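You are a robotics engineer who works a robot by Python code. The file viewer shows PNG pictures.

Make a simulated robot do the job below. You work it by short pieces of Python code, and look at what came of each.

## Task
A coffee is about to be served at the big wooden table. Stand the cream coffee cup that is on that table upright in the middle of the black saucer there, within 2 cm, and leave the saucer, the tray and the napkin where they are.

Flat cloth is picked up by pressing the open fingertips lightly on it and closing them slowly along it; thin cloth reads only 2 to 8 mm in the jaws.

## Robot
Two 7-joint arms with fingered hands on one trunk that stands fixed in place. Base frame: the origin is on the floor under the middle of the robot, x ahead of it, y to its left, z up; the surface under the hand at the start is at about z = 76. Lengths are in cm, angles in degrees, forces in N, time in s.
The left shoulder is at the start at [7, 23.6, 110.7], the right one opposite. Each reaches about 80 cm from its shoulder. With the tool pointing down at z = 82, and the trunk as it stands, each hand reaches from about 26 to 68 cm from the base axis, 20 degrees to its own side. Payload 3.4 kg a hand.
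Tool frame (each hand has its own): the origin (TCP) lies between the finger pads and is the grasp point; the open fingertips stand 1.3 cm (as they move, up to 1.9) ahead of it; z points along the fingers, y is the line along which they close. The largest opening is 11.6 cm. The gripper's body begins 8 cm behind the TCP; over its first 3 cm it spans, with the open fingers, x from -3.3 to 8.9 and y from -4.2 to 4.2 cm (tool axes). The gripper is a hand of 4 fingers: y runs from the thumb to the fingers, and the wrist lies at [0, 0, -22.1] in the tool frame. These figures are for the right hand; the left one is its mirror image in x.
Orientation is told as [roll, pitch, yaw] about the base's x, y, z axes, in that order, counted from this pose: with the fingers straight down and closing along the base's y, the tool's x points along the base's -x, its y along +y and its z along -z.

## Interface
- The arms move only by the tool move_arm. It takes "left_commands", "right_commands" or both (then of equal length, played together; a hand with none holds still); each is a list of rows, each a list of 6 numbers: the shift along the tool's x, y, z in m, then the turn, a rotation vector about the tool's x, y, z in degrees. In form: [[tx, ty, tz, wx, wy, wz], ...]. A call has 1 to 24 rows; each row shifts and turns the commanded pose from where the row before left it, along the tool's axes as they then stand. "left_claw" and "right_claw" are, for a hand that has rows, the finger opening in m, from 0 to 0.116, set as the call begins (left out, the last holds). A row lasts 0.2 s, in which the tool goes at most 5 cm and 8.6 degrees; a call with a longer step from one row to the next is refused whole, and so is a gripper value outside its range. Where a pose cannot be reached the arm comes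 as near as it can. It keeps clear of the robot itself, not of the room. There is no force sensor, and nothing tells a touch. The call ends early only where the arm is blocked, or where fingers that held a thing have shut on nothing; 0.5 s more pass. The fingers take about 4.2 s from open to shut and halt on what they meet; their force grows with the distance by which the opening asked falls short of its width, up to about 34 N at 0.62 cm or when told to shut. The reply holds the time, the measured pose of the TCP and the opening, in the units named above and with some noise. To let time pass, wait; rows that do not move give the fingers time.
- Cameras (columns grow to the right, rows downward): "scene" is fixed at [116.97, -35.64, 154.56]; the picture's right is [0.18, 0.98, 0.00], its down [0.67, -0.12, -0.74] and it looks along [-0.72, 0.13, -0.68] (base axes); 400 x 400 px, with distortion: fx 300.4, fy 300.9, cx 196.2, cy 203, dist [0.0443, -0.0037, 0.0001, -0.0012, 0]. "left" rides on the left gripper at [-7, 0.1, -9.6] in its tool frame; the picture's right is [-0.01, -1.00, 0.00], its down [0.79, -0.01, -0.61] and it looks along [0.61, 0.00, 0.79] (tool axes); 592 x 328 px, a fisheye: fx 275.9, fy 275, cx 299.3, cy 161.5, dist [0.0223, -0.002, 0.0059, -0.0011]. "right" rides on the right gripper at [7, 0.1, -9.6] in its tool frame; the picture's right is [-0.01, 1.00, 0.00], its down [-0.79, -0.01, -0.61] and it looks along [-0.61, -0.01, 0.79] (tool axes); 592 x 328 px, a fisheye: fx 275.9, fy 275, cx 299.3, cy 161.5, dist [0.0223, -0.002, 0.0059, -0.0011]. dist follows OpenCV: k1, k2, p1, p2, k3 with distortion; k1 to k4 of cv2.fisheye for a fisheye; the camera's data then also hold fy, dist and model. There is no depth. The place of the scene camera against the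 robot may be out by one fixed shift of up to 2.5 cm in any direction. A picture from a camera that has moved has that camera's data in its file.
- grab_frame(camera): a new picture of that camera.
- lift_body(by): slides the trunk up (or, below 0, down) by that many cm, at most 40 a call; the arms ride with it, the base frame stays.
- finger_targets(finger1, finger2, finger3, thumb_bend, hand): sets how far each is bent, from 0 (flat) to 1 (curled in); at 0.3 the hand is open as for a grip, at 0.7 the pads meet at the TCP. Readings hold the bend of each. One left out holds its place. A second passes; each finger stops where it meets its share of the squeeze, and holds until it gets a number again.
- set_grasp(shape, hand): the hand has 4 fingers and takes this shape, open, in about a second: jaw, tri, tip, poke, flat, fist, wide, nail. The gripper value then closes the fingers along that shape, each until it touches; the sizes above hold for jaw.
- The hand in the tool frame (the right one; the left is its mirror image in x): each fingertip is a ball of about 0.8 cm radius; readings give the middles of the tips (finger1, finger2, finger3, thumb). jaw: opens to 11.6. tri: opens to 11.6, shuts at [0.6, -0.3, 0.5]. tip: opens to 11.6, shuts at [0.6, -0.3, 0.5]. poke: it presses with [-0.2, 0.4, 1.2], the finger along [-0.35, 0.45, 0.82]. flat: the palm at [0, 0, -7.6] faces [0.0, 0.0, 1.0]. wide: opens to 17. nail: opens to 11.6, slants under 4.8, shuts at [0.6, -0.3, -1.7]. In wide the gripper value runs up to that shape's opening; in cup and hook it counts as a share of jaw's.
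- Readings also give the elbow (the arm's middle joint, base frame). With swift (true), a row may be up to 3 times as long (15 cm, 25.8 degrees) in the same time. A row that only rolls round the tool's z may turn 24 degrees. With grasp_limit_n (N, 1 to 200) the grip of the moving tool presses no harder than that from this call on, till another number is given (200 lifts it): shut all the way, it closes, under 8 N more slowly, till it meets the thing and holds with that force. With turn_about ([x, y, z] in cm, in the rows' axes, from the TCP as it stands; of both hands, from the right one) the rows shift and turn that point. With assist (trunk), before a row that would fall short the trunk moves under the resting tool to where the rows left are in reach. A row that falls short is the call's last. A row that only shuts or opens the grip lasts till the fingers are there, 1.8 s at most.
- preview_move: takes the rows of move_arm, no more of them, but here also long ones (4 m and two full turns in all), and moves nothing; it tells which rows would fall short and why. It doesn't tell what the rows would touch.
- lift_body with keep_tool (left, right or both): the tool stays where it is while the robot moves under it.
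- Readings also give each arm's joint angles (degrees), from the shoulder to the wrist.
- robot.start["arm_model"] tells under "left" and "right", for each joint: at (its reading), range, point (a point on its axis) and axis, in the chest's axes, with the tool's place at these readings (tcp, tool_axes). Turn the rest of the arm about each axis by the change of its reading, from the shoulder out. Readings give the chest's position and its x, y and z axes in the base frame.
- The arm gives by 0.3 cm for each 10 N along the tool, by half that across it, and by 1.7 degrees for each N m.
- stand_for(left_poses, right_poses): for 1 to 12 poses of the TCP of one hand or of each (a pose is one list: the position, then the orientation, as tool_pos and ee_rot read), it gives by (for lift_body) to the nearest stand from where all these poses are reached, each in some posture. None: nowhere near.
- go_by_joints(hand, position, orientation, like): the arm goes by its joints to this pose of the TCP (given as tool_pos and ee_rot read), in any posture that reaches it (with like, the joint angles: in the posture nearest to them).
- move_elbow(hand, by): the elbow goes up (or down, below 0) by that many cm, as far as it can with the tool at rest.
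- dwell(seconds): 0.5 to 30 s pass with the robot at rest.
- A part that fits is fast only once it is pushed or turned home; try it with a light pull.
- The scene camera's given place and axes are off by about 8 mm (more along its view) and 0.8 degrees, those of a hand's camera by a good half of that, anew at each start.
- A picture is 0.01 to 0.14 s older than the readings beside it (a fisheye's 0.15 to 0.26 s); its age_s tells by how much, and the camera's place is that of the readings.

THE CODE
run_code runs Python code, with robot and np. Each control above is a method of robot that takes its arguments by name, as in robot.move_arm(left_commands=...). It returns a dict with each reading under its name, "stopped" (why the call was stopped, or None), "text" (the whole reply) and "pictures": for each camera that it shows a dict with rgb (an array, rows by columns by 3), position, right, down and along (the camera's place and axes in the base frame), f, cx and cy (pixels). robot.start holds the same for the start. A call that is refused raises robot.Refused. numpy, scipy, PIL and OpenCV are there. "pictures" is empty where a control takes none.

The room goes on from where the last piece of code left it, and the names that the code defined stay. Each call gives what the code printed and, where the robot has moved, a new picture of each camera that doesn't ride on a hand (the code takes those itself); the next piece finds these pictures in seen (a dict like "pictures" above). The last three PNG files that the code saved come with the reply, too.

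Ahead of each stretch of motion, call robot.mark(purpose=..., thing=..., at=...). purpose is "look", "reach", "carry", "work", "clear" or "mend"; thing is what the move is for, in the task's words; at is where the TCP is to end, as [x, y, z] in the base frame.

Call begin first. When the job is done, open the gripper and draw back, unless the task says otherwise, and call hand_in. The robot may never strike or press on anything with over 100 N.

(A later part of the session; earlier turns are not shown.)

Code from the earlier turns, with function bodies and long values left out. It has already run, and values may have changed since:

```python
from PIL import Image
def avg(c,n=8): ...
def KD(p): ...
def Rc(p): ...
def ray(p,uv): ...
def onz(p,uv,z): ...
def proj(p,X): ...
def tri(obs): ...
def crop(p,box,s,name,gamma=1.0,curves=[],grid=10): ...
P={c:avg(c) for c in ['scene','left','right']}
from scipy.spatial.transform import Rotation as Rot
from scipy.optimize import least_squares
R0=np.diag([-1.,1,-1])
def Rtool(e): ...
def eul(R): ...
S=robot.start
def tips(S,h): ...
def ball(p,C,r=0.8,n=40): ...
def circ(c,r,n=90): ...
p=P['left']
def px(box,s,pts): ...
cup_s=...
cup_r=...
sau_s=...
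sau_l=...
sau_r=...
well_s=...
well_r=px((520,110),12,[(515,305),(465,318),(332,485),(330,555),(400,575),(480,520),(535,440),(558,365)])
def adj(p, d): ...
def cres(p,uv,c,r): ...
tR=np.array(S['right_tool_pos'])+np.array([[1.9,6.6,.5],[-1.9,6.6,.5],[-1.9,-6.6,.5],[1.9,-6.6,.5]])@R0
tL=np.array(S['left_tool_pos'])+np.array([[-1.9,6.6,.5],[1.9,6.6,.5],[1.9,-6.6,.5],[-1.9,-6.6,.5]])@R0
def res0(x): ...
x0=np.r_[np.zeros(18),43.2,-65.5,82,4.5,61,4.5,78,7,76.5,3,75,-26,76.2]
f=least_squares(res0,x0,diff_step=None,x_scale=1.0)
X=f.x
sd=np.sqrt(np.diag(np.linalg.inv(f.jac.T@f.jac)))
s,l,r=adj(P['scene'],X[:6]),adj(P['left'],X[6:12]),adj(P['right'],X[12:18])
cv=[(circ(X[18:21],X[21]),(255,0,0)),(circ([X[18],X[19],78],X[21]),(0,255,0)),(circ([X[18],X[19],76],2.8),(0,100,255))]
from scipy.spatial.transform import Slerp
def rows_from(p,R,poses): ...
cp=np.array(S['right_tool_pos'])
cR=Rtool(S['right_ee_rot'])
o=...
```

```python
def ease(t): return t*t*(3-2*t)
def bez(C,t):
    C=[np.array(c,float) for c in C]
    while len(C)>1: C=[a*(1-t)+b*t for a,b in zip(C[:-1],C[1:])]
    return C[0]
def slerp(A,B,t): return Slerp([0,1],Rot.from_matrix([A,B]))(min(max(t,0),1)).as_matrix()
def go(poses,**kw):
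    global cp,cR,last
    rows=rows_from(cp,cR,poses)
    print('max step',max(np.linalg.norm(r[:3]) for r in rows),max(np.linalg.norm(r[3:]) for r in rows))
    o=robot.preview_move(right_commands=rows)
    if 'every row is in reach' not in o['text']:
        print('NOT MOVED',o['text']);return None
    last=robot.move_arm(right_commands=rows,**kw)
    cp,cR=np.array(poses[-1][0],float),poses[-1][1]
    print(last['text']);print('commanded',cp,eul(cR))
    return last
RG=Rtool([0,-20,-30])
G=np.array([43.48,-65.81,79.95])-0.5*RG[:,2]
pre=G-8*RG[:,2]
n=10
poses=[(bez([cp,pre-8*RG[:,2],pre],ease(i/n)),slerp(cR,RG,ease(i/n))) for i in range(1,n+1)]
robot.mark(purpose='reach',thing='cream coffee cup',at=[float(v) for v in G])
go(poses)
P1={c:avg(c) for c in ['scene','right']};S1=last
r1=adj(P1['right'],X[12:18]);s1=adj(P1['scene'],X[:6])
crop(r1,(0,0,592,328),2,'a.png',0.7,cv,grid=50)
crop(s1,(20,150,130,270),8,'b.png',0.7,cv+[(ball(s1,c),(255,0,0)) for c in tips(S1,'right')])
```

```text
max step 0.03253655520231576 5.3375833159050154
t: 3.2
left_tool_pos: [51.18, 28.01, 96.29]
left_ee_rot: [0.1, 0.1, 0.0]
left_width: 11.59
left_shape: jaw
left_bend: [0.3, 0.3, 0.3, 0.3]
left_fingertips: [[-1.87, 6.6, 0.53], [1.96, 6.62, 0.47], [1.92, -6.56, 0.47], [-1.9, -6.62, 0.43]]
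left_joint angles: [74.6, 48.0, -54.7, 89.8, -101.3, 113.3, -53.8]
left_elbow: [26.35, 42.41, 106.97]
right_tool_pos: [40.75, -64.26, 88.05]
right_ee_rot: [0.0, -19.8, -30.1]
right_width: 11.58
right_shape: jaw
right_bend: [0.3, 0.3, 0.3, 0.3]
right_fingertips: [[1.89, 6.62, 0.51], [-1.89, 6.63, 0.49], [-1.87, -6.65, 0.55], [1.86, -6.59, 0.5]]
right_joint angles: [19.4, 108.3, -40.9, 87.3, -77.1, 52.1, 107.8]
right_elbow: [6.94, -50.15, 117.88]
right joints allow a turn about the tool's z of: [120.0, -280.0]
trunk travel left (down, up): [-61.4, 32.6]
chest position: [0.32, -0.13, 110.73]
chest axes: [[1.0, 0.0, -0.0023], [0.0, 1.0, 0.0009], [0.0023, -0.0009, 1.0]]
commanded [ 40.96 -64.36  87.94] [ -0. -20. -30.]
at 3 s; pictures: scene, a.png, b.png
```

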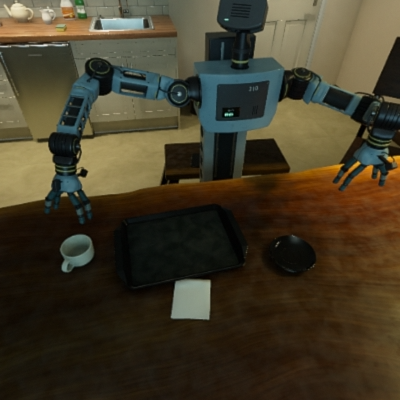

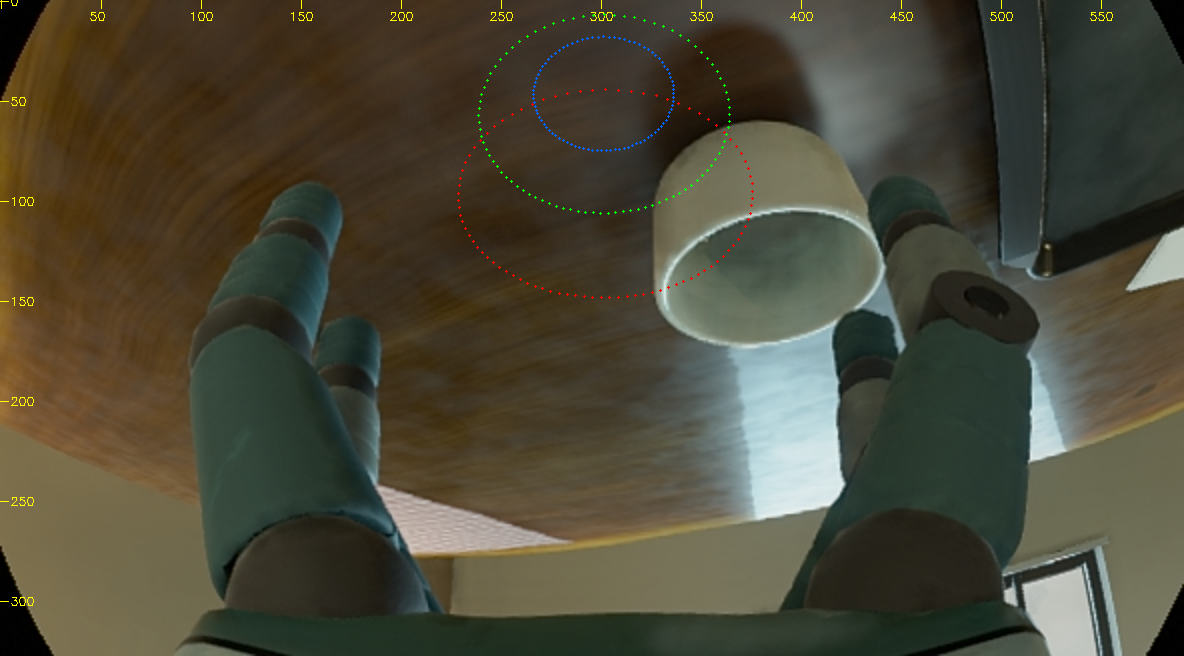

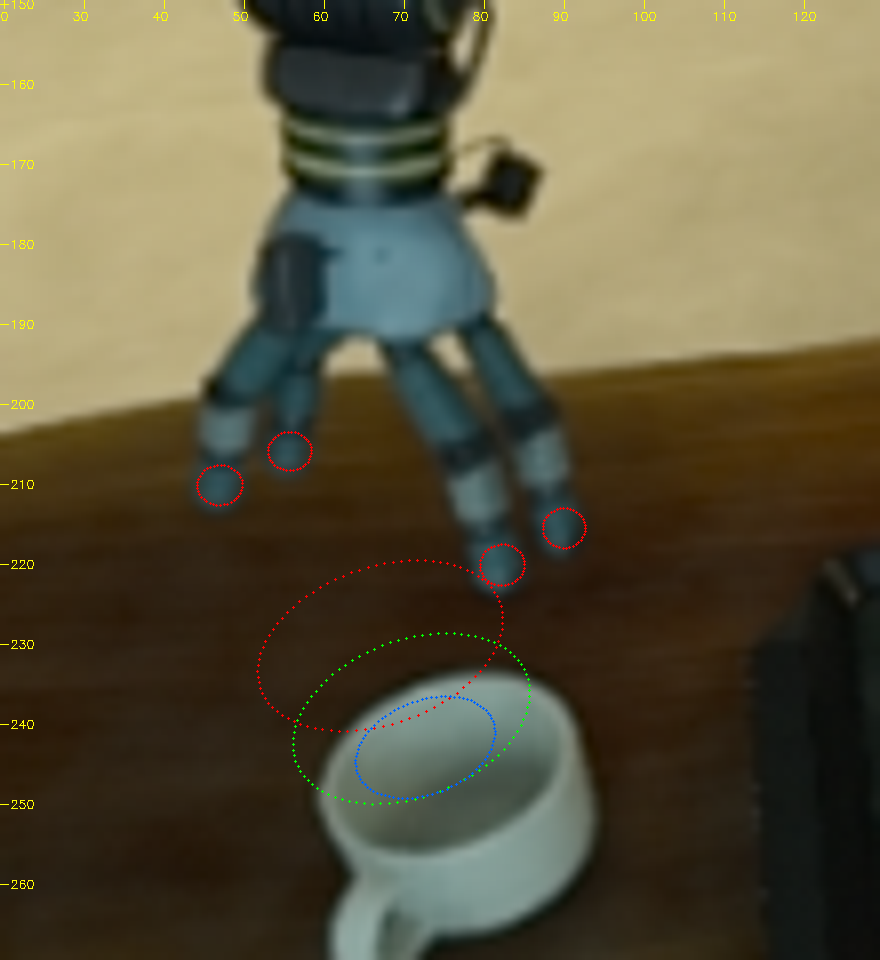

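```python
P2={c:avg(c) for c in ['scene','right','left']}
r2=adj(P2['right'],X[12:18]);s2=adj(P2['scene'],X[:6])
print('change since last pictures',np.abs(P2['right']['rgb']-P1['right']['rgb'])[55:180,320:445].mean())
crop(r2,(310,50,460,185),7,'a.png',0.8)
crop(s2,(48,222,108,282),14,'b.png',0.8)
d=np.abs(P2['scene']['rgb']-P['scene']['rgb'])
Image.fromarray(np.clip(d*5,0,255).astype(np.uint8)).resize((800,800)).save('c.png')
```

```text
change since last pictures 2.346757333333333
at 3 s; pictures: a.png, b.png, c.png
```

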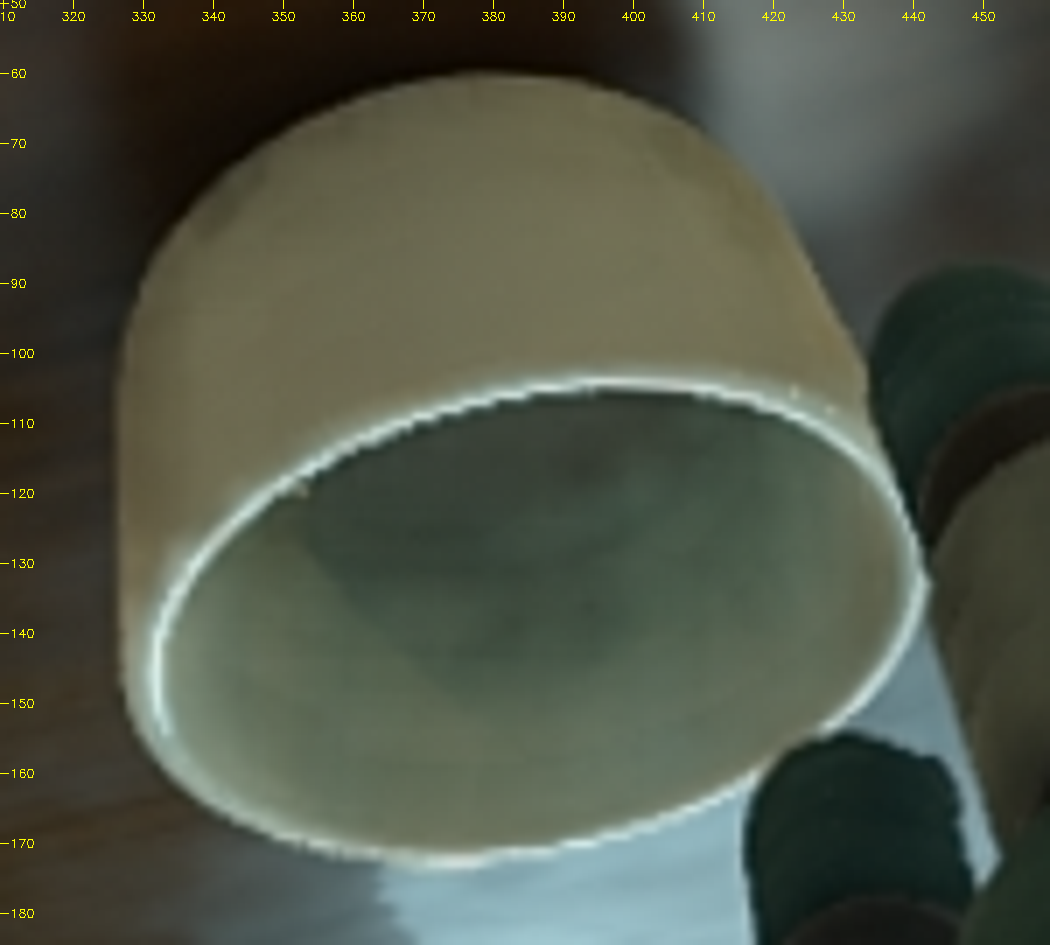

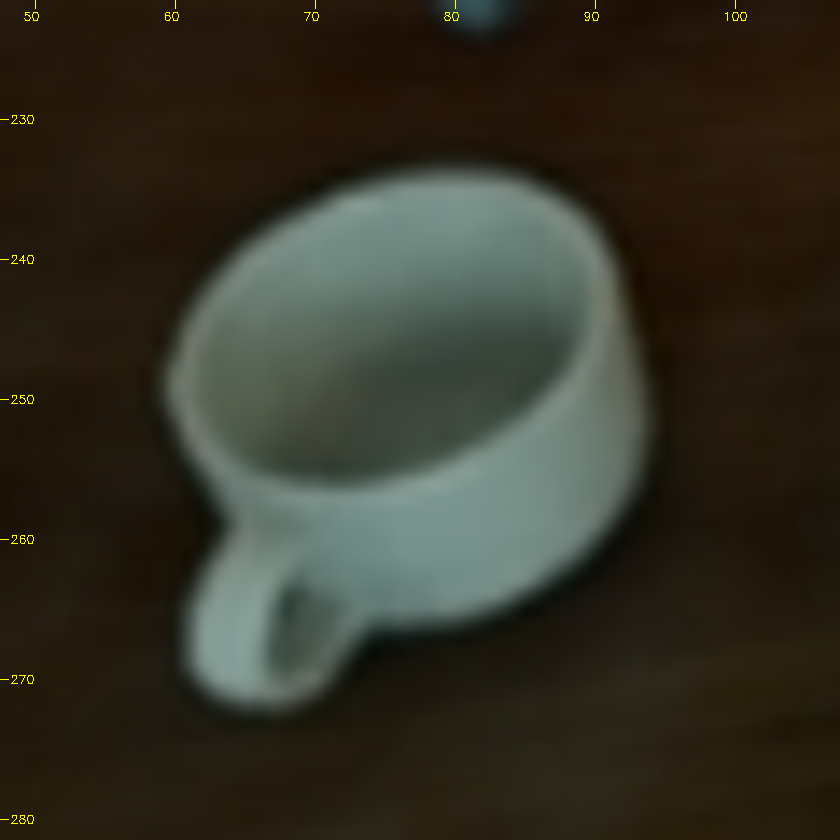

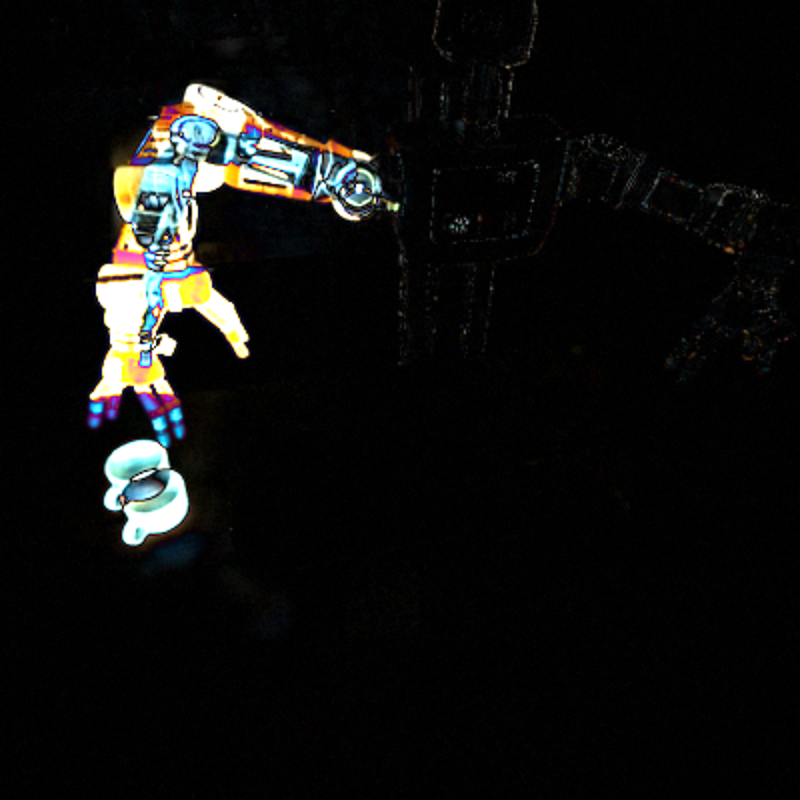

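```python
cup_r2=px((310,50),7,[(124,690),(150,765),(220,822),(320,858),(450,869),(580,850),(700,812),(850,715),(910,640),(927,580),(895,480),(810,402),(700,370),(600,365),(480,382),(360,422),(250,485),(160,575)])
cup_s2=px((48,222),14,[(164,385),(185,315),(240,245),(310,197),(380,170),(460,163),(530,175),(585,210),(615,270),(603,340),(555,405),(490,455),(410,490),(330,502),(250,490),(190,445)])
def res1(x):
    s,r=adj(P2['scene'],x[:6]),adj(P2['right'],x[12:18]+x[33:39])
    c=[x[31],x[32],x[20]]
    return np.r_[res0(x[:31]),cres(s,cup_s2,c,x[21])/.8,cres(r,cup_r2,c,x[21])/1.0,x[33:39]/[.05,.05,.05,.1,.1,.1]]
f=least_squares(res1,np.r_[X[:31],51,-62,np.zeros(6)]);X1=f.x
print(f.cost)
for n,a,b in [('scene',0,6),('left',6,12),('right',12,18),('cup',18,22),('saucer',22,26),('well',26,28),('napkin',28,31),('cup new',31,33)]: print(n,X1[a:b])
print(f.fun[150:])
r2=adj(P2['right'],X1[12:18]);s2=adj(P2['scene'],X1[:6])
C=X1[31:33]
h=onz(s2,px((48,222),14,[(225,640),(262,520)]),81.0);print(h,np.degrees(np.arctan2(h[:,1]-C[1],h[:,0]-C[0])))
h=onz(s2,px((40,208),14,[(207,590),(250,490)]),81.0);print(h,np.degrees(np.arctan2(h[:,1]-X1[19],h[:,0]-X1[18])))
print('tray edge',onz(s2,[[114,230],[115,270]],78.5))
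cv=[(circ([*C,X1[20]],X1[21]),(255,0,0)),(circ([*C,78.5],4.5),(0,255,0)),(circ([*C,75.9],2.8),(0,100,255))]
crop(r2,(310,50,460,185),7,'a.png',0.8,cv)
crop(s2,(48,222,108,282),14,'b.png',0.8,cv)
```

```text
16.03507049667692
scene [-0.43 -1.31 -1.07 -0.13 -0.1  -0.29]
left [-0.29  0.01  0.47  0.14 -0.01 -0.33]
right [-0.08  0.2   0.06 -0.37 -0.1   0.33]
cup [ 43.51 -65.84  82.39   4.69]
saucer [61.85  5.35 78.08  7.55]
well [76.55  3.15]
napkin [ 76.22 -35.97  75.85]
cup new [ 50.53 -62.38]
[-0.49 -0.2  -0.39 -0.58 -0.73 -0.49 -0.4  -0.17 -0.07  0.02  0.13 -0.02 -0.24 -0.31 -0.38 -0.11  0.71  0.13  0.05 -0.15 -0.21  0.22  0.21  0.38
  0.01  0.24  1.16 -0.27 -0.45 -0.47 -0.22  0.1   0.46  0.72 -0.3   0.28 -0.23 -0.15 -0.11  0.14]
[[ 57.42 -65.36  81.  ]
 [ 54.32 -65.04  81.  ]] [-23.41 -35.15]
[[ 50.07 -69.14  81.  ]
 [ 47.24 -68.68  81.  ]] [-26.7  -37.28]
tray edge [[ 42.52 -51.66  78.5 ]
 [ 59.29 -50.92  78.5 ]]
at 3 s; pictures: a.png, b.png
```

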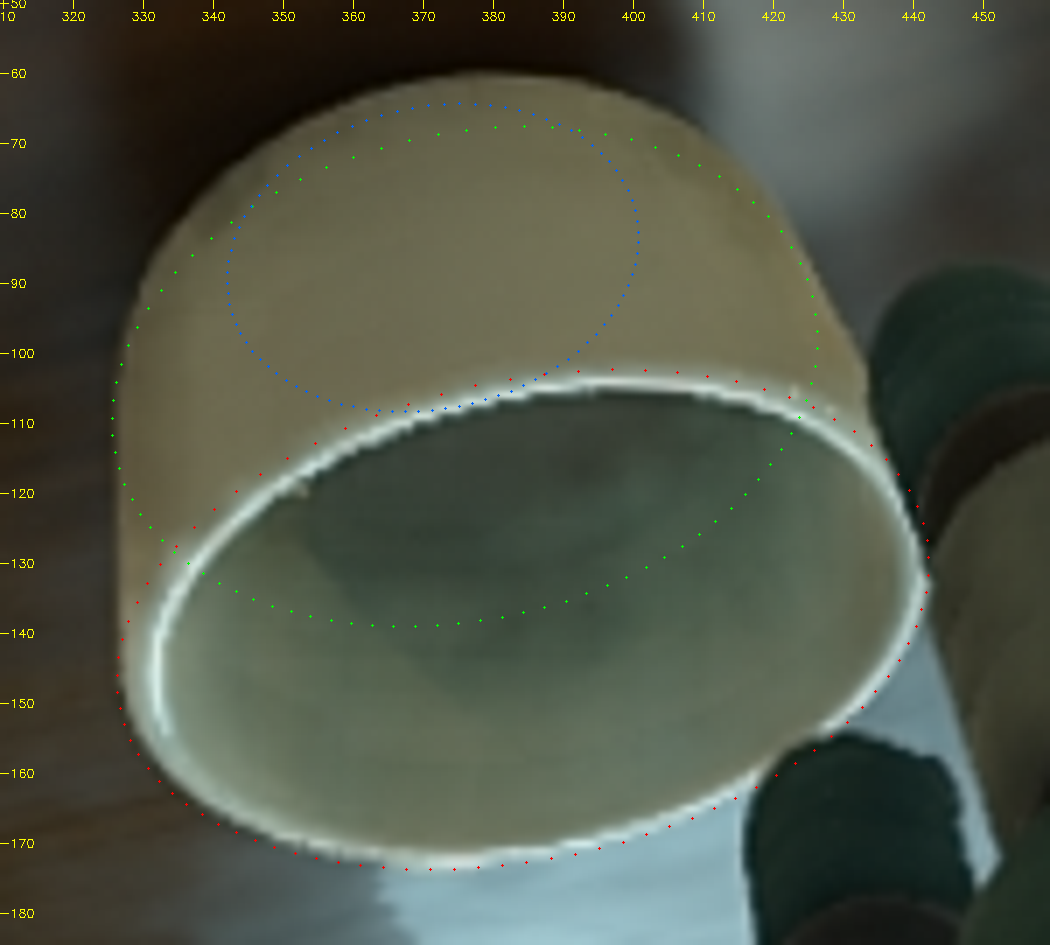

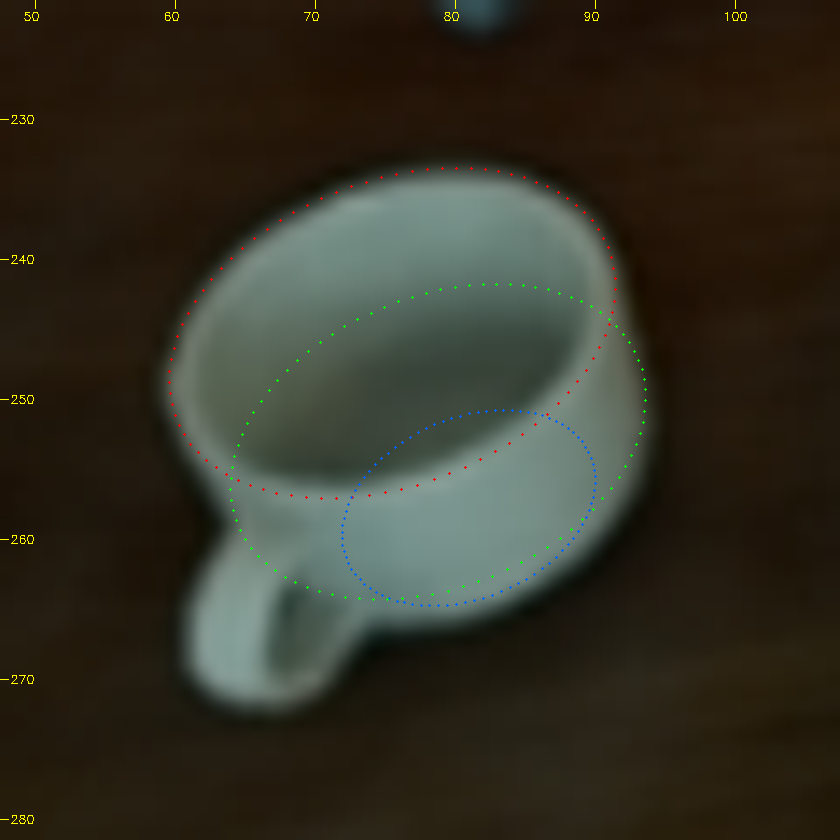

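```python
def along(pts,n,e=ease):
    pts=np.array(pts);s=np.r_[0,np.cumsum(np.linalg.norm(np.diff(pts,axis=0),axis=1))]
    u=np.array([e(i/n) for i in range(1,n+1)])
    return np.c_[[np.interp(u*s[-1],s,pts[:,k]) for k in range(3)]].T,u
cp=cp+np.array([-0.15,0.08,0.08])   # bring the tracked pose to the readings
RG=Rtool([0,-20,-28])
G=np.array([*C,79.85])-0.5*RG[:,2]
a=G-4.6*RG[:,2]
pts=[bez([cp,cp+(a-cp)*[.5,.5,0],G-8.3*RG[:,2],a],t) for t in np.linspace(0,1,60)]+[G]
Q,u=along(pts,11)
poses=[(q,slerp(cR,RG,t/0.7)) for q,t in zip(Q,u)]
T0=np.array([[1.9,6.6,.5],[-1.9,6.6,.5],[-1.9,-6.6,.5],[1.9,-6.6,.5]])
cl=[]
for q,R in poses:
    t=q+T0@R.T
    dr=np.maximum(np.linalg.norm(t[:,:2]-C,axis=1)-4.69,0);dz=np.maximum(t[:,2]-82.5,0)
    cl.append((np.hypot(dr,dz)-.8).min())
print(np.array(cl))
assert min(cl)>1.2
robot.mark(purpose='reach',thing='cream coffee cup',at=[float(v) for v in G])
go(poses)
P3={c:avg(c) for c in ['scene','right']};S3=last
r3=adj(P3['right'],X1[12:18]);s3=adj(P3['scene'],X1[:6])
crop(r3,(0,0,592,328),2,'a.png',0.7,cv,grid=50)
crop(s3,(30,190,130,290),9,'b.png',0.7,cv+[(ball(s3,c),(255,0,0)) for c in tips(S3,'right')])
```

```text
[4.93 4.9  4.53 4.2  3.81 3.03 2.03 1.24 1.25 1.32 1.35]
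max step 0.019821779546550268 0.3885370827519575
t: 5.9
left_tool_pos: [51.21, 27.94, 96.25]
left_ee_rot: [0.1, 0.1, 0.0]
left_width: 11.59
left_shape: jaw
left_bend: [0.3, 0.3, 0.3, 0.3]
left_fingertips: [[-1.87, 6.6, 0.53], [1.96, 6.62, 0.47], [1.92, -6.56, 0.47], [-1.9, -6.62, 0.43]]
left_joint angles: [74.6, 48.0, -54.7, 89.9, -101.3, 113.2, -53.7]
left_elbow: [27.0, 42.57, 106.91]
right_tool_pos: [50.33, -62.39, 80.27]
right_ee_rot: [-0.2, -20.0, -28.2]
right_width: 11.58
right_shape: jaw
right_bend: [0.3, 0.3, 0.3, 0.3]
right_fingertips: [[1.89, 6.62, 0.51], [-1.89, 6.63, 0.49], [-1.87, -6.65, 0.55], [1.86, -6.59, 0.5]]
right_joint angles: [28.7, 68.2, -21.7, 66.5, -116.1, 70.5, 105.0]
right_elbow: [14.84, -48.74, 102.19]
right joints allow a turn about the tool's z of: [70.0, -280.0]
trunk travel left (down, up): [-61.4, 32.6]
chest position: [0.36, -0.12, 110.73]
chest axes: [[1.0, 0.0, -0.0026], [0.0, 1.0, 0.0009], [0.0026, -0.0009, 1.0]]
commanded [ 50.38 -62.3   80.32] [  0. -20. -28.]
at 6 s; pictures: scene, a.png, b.png
```

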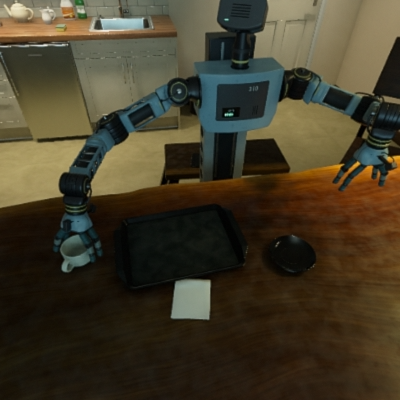

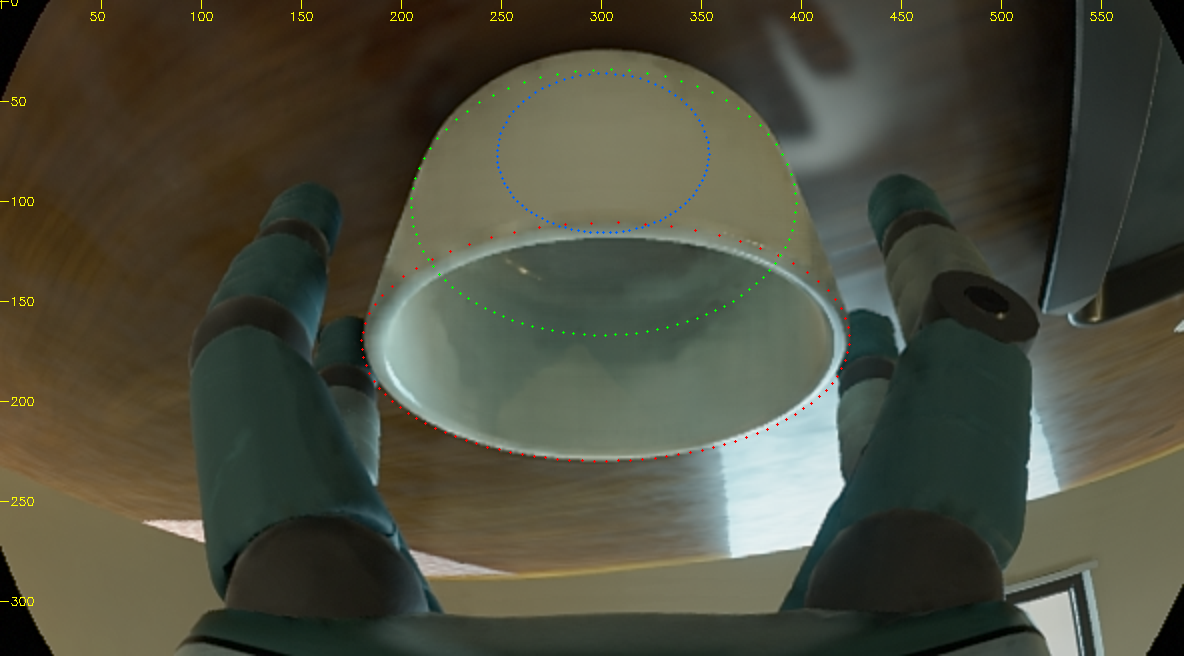

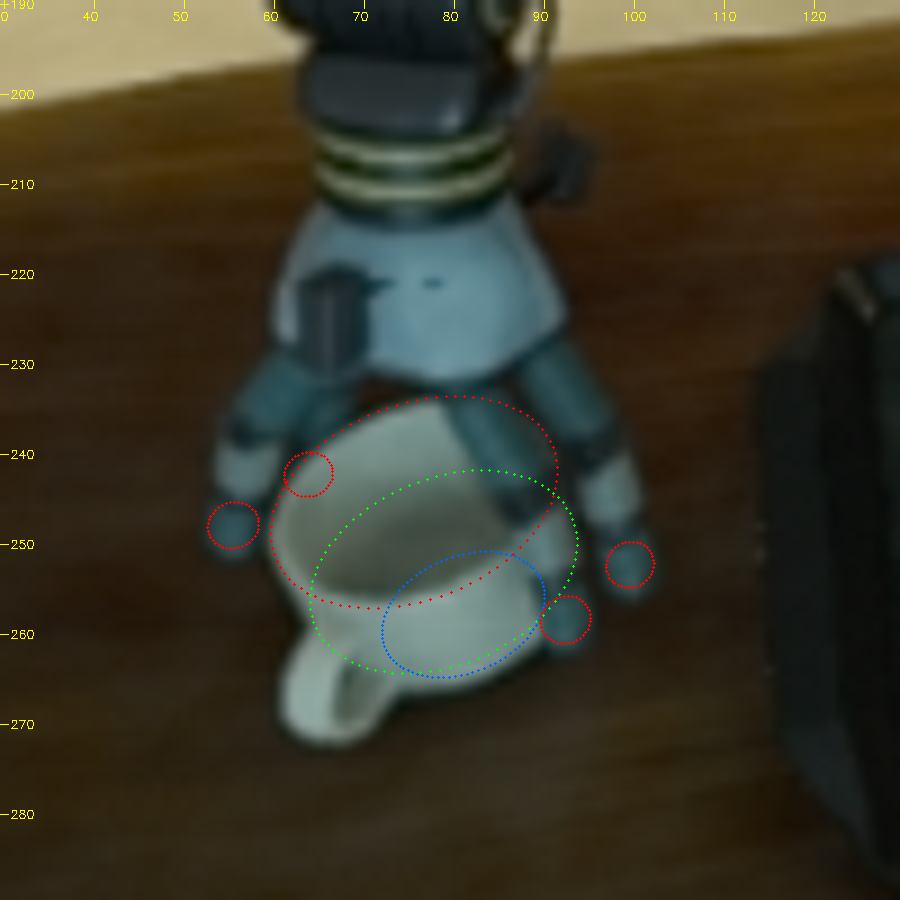

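```python
last=robot.move_arm(right_commands=[[0,0,0,0,0,0]],right_claw=0.0,grasp_limit_n=20)
print(last['text'])
P4={c:avg(c) for c in ['scene','right']};S4=last
r4=adj(P4['right'],X1[12:18]);s4=adj(P4['scene'],X1[:6])
crop(r4,(0,0,592,328),2,'a.png',0.7,cv,grid=50)
crop(s4,(30,190,130,290),9,'b.png',0.7,cv+[(ball(s4,c),(255,0,0)) for c in tips(S4,'right')])
```

```text
t: 8.5
left_tool_pos: [51.33, 27.77, 96.27]
left_ee_rot: [0.1, 0.1, 0.0]
left_width: 11.59
left_shape: jaw
left_bend: [0.3, 0.3, 0.3, 0.3]
left_fingertips: [[-1.87, 6.6, 0.53], [1.96, 6.62, 0.47], [1.92, -6.56, 0.47], [-1.9, -6.62, 0.43]]
left_joint angles: [74.6, 48.0, -54.7, 89.9, -101.3, 113.2, -53.7]
left_elbow: [27.0, 42.57, 106.91]
right_tool_pos: [50.45, -62.31, 80.17]
right_ee_rot: [-0.1, -20.0, -28.1]
right_width: 7.73
right_shape: jaw
right_bend: [0.44, 0.43, 0.43, 0.44]
right_fingertips: [[1.86, 4.6, 0.51], [-1.96, 4.58, 0.41], [-1.92, -4.7, 0.48], [1.98, -4.6, 0.38]]
right_joint angles: [28.8, 68.1, -21.8, 66.4, -116.2, 70.5, 105.0]
right_elbow: [14.84, -48.74, 102.19]
right joints allow a turn about the tool's z of: [70.0, -280.0]
trunk travel left (down, up): [-61.4, 32.6]
chest position: [0.37, -0.15, 110.73]
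chest axes: [[1.0, -0.0001, -0.0027], [0.0001, 1.0, 0.0011], [0.0027, -0.0011, 1.0]]
at 9 s; pictures: scene, a.png, b.png
```

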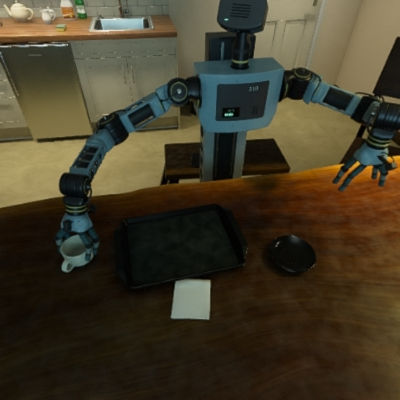

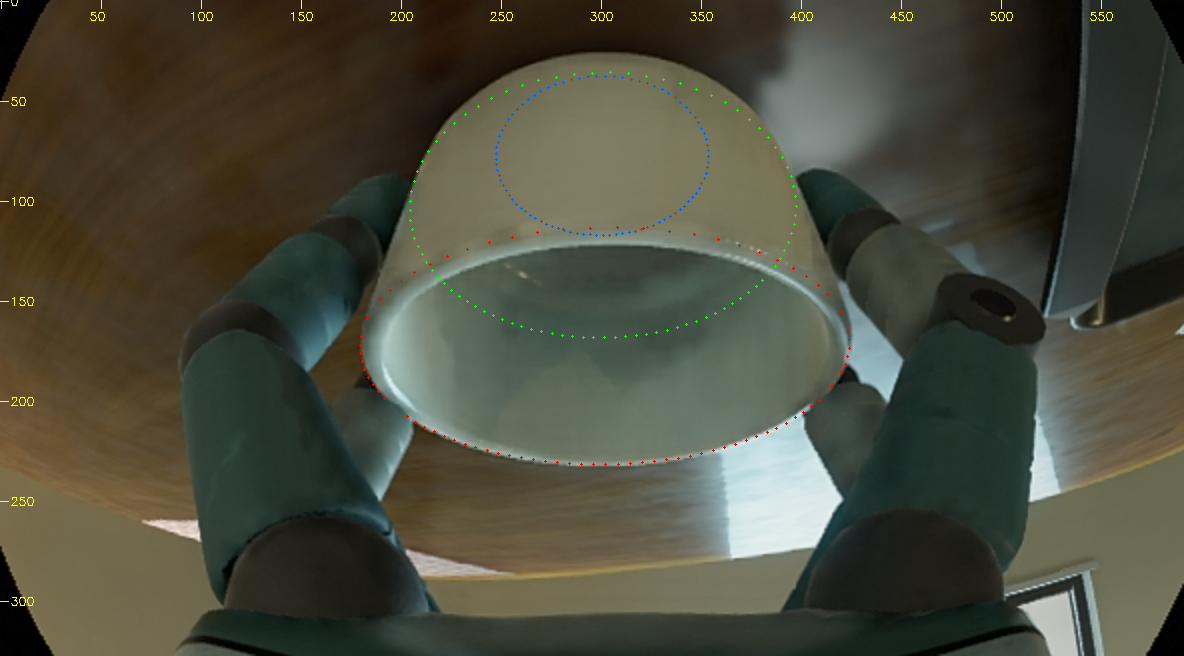

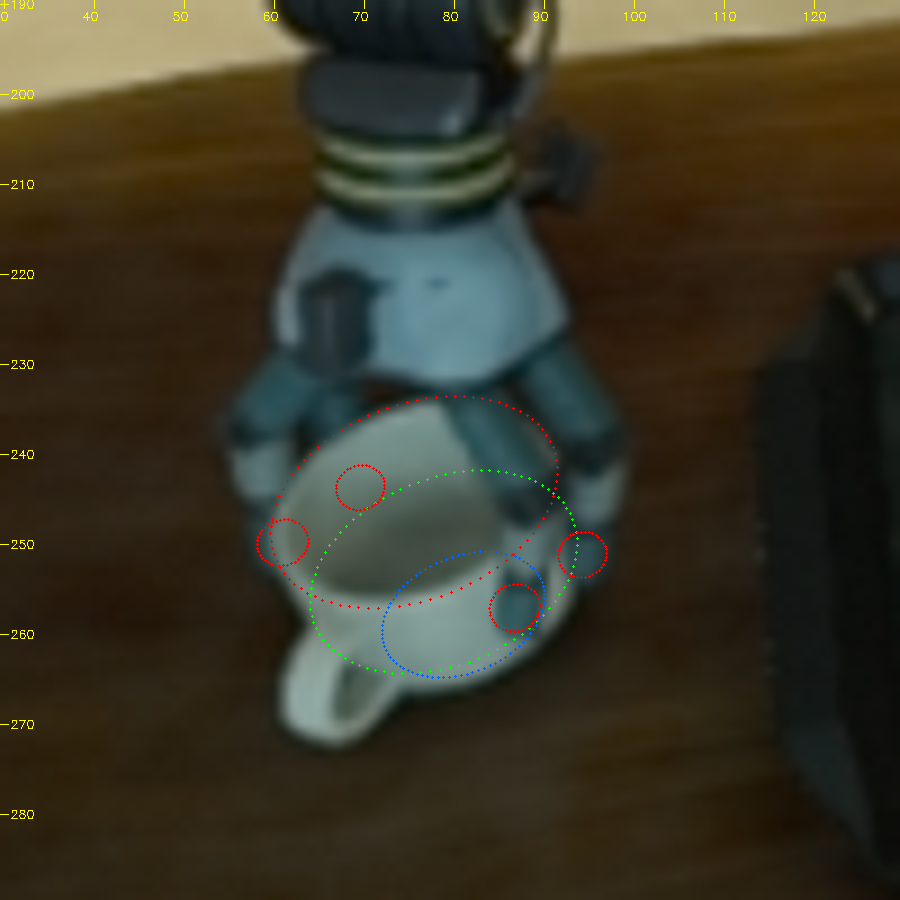

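```python
Gm=(np.array(S3['right_tool_pos'])+np.array(S4['right_tool_pos']))/2
cup_t=RG.T@(np.array([C[0]+.05,C[1]-.03,75.8])-Gm)   # middle of the cup's foot in the tool frame
RP=Rtool([0,-20,22])
W=np.array([X1[22],X1[23],X1[26]])
PL=W-RP@cup_t
print(cup_t,PL)
robot.mark(purpose='carry',thing='cream coffee cup',at=[float(v) for v in PL])
top=cp+[0.3,2.0,7.5]
Q,u=along([bez([cp,cp+[0,0,5.5],top],t) for t in np.linspace(0,1,40)],6)
go([(q,RG) for q in Q])
P5={c:avg(c) for c in ['scene','right','left']};S5=last
r5=adj(P5['right'],X1[12:18]);s5=adj(P5['scene'],X1[:6]);l5=adj(P5['left'],X1[6:12])
sv=[(circ(X1[22:25],X1[25]),(255,0,0)),(circ(W,X1[27]),(0,255,0))]
crop(r5,(0,0,592,328),2,'a.png',0.7,[],grid=50)
crop(s5,(30,150,350,330),4,'b.png',0.6,sv,grid=20)
crop(l5,(450,0,575,60),8,'c.png',0.5,sv)
```

```text
[1.33 0.04 4.22] [61.69  5.24 80.97]
max step 0.019136343584644618 2.0339603787790945e-15
t: 10.2
left_tool_pos: [51.34, 27.76, 96.27]
left_ee_rot: [0.1, 0.1, 0.0]
left_width: 11.59
left_shape: jaw
left_bend: [0.3, 0.3, 0.3, 0.3]
left_fingertips: [[-1.87, 6.6, 0.53], [1.96, 6.62, 0.47], [1.92, -6.56, 0.47], [-1.9, -6.62, 0.43]]
left_joint angles: [74.6, 48.0, -54.7, 89.9, -101.3, 113.3, -53.7]
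left_elbow: [27.0, 42.57, 106.91]
right_tool_pos: [50.75, -60.47, 87.84]
right_ee_rot: [-0.2, -20.2, -28.2]
right_width: 7.73
right_shape: jaw
right_bend: [0.44, 0.43, 0.43, 0.44]
right_fingertips: [[1.86, 4.6, 0.51], [-1.96, 4.58, 0.41], [-1.92, -4.7, 0.48], [1.98, -4.6, 0.38]]
right_joint angles: [33.9, 72.2, -20.6, 74.6, -115.2, 80.6, 109.5]
right_elbow: [14.5, -49.16, 104.59]
right joints allow a turn about the tool's z of: [80.0, -280.0]
trunk travel left (down, up): [-61.4, 32.6]
chest position: [0.39, -0.15, 110.72]
chest axes: [[1.0, 0.0, -0.0029], [0.0, 1.0, 0.0011], [0.0029, -0.0011, 1.0]]
commanded [ 50.68 -60.3   87.82] [  0. -20. -28.]
at 10 s; pictures: scene, a.png, b.png, c.png
```

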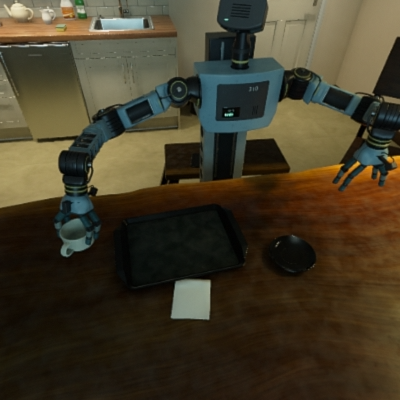

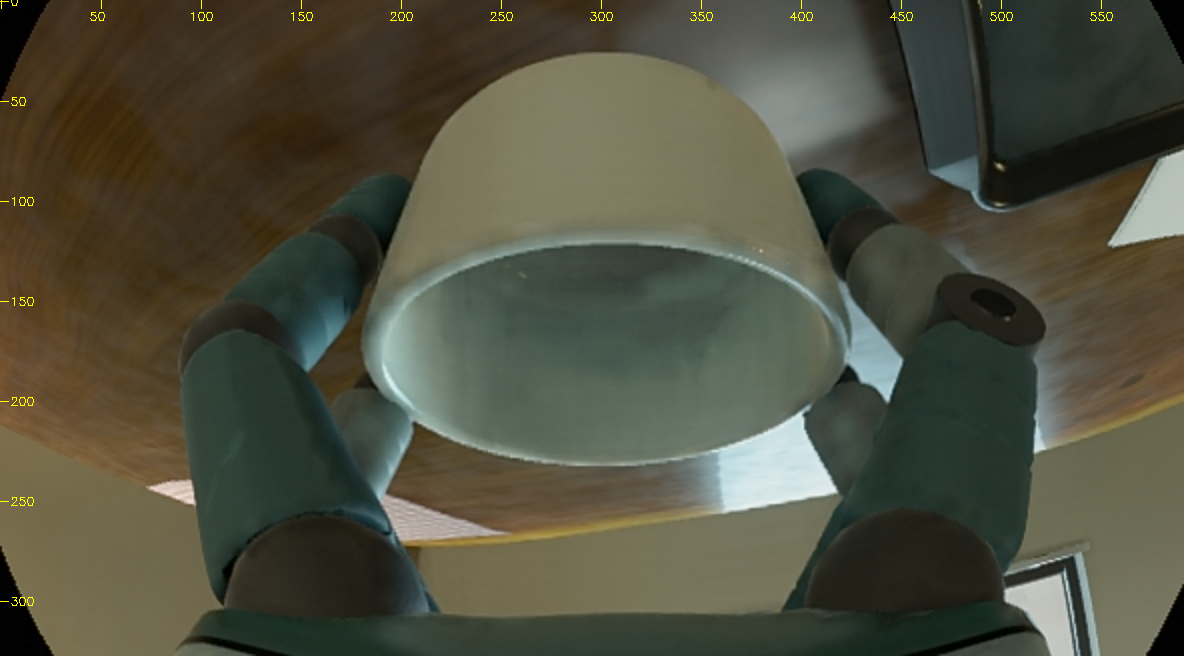

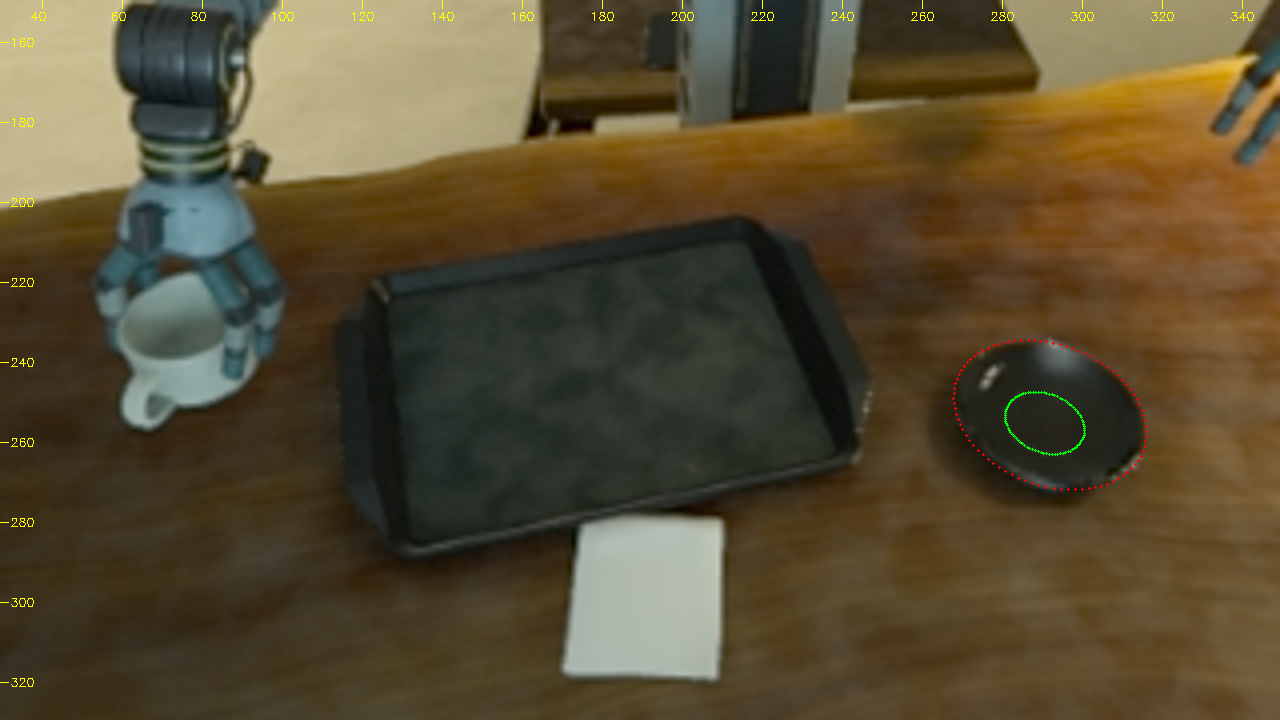

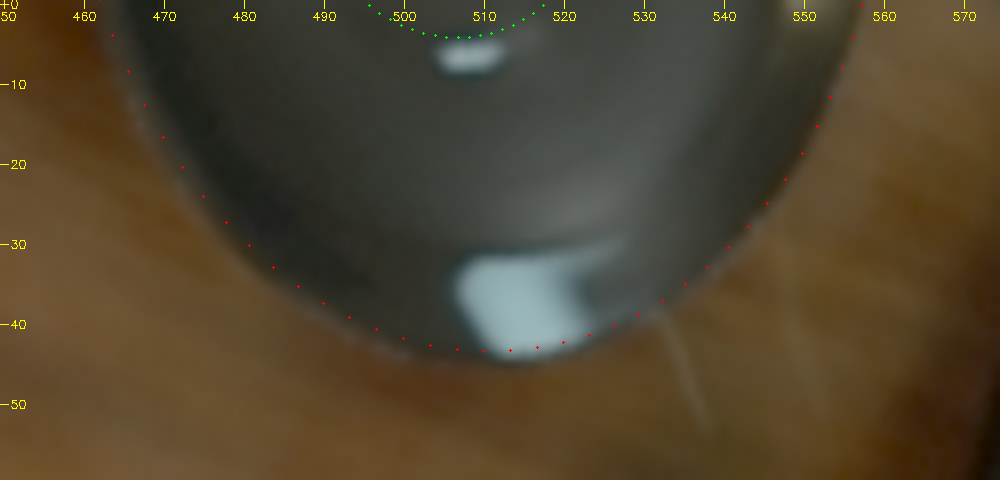

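```python
hov=PL+[0,0,3.2]
pts=[bez([cp,cp+[2,12,3.5],hov+[-2,-14,7],hov+[0,0,7],hov],t) for t in np.linspace(0,1,200)]
Q,u=along(pts,24)
poses=[(q,slerp(RG,RP,t/0.97)) for q,t in zip(Q,u)]
print(Q)
robot.mark(purpose='carry',thing='cream coffee cup',at=[float(v) for v in PL])
go(poses)
P6={c:avg(c) for c in ['scene','left','right']};S6=last
r6=adj(P6['right'],X1[12:18]);s6=adj(P6['scene'],X1[:6]);l6=adj(P6['left'],X1[6:12])
def cupc(S):
    F=np.array(S['right_tool_pos'])+Rtool(S['right_ee_rot'])@cup_t
    return F,[(circ(F+[0,0,6.6],4.65),(255,255,0)),(circ(F,2.8),(0,100,255))]
F,cc=cupc(S6);print(F)
crop(r6,(0,0,592,328),2,'a.png',0.6,sv+cc,grid=50)
crop(s6,(255,200,340,285),11,'b.png',0.6,sv+cc)
crop(l6,(440,0,592,70),7,'c.png',0.5,sv+cc)
```

```text
[[ 50.73 -59.96  87.91]
 [ 50.9  -59.    88.16]
 [ 51.16 -57.44  88.48]
 [ 51.52 -55.35  88.83]
 [ 51.96 -52.78  89.18]
 [ 52.47 -49.8   89.5 ]
 [ 53.05 -46.45  89.79]
 [ 53.68 -42.8   90.04]
 [ 54.35 -38.92  90.25]
 [ 55.04 -34.85  90.42]
 [ 55.76 -30.67  90.54]
 [ 56.49 -26.42  90.61]
 [ 57.21 -22.17  90.62]
 [ 57.91 -17.99  90.57]
 [ 58.6  -13.92  90.44]
 [ 59.24 -10.03  90.23]
 [ 59.84  -6.38  89.92]
 [ 60.39  -3.05  89.47]
 [ 60.86  -0.1   88.85]
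 [ 61.25   2.35  87.98]
 [ 61.52   4.12  86.82]
 [ 61.65   5.01  85.5 ]
 [ 61.68   5.22  84.51]
 [ 61.69   5.24  84.17]]
max step 0.04308202112982331 3.21419196258114
t: 16.6
left_tool_pos: [51.28, 28.1, 96.1]
left_ee_rot: [0.0, 0.1, 0.0]
left_width: 11.59
left_shape: jaw
left_bend: [0.3, 0.3, 0.3, 0.3]
left_fingertips: [[-1.87, 6.6, 0.53], [1.96, 6.62, 0.47], [1.92, -6.56, 0.47], [-1.9, -6.62, 0.43]]
left_joint angles: [74.5, 48.1, -54.7, 90.2, -101.2, 113.3, -53.6]
left_elbow: [26.39, 42.51, 107.09]
right_tool_pos: [61.93, 5.01, 84.08]
right_ee_rot: [-0.1, -20.3, 21.7]
right_width: 7.73
right_shape: jaw
right_bend: [0.44, 0.43, 0.43, 0.44]
right_fingertips: [[1.86, 4.6, 0.51], [-1.93, 4.66, 0.59], [-1.92, -4.7, 0.48], [1.79, -4.64, 0.37]]
right_joint angles: [67.4, -4.9, -59.4, 52.9, -137.0, 81.2, 116.4]
right_elbow: [32.49, -18.83, 101.63]
right joints allow a turn about the tool's z of: [60.0, -290.0]
trunk travel left (down, up): [-61.4, 32.6]
chest position: [0.46, 0.15, 110.77]
chest axes: [[1.0, 0.0, -0.0037], [0.0, 1.0, -0.0012], [0.0037, 0.0012, 1.0]]
commanded [61.69  5.24 84.17] [  0. -20.  22.]
[62.12  5.12 79.66]
at 17 s; pictures: scene, a.png, b.png, c.png
```

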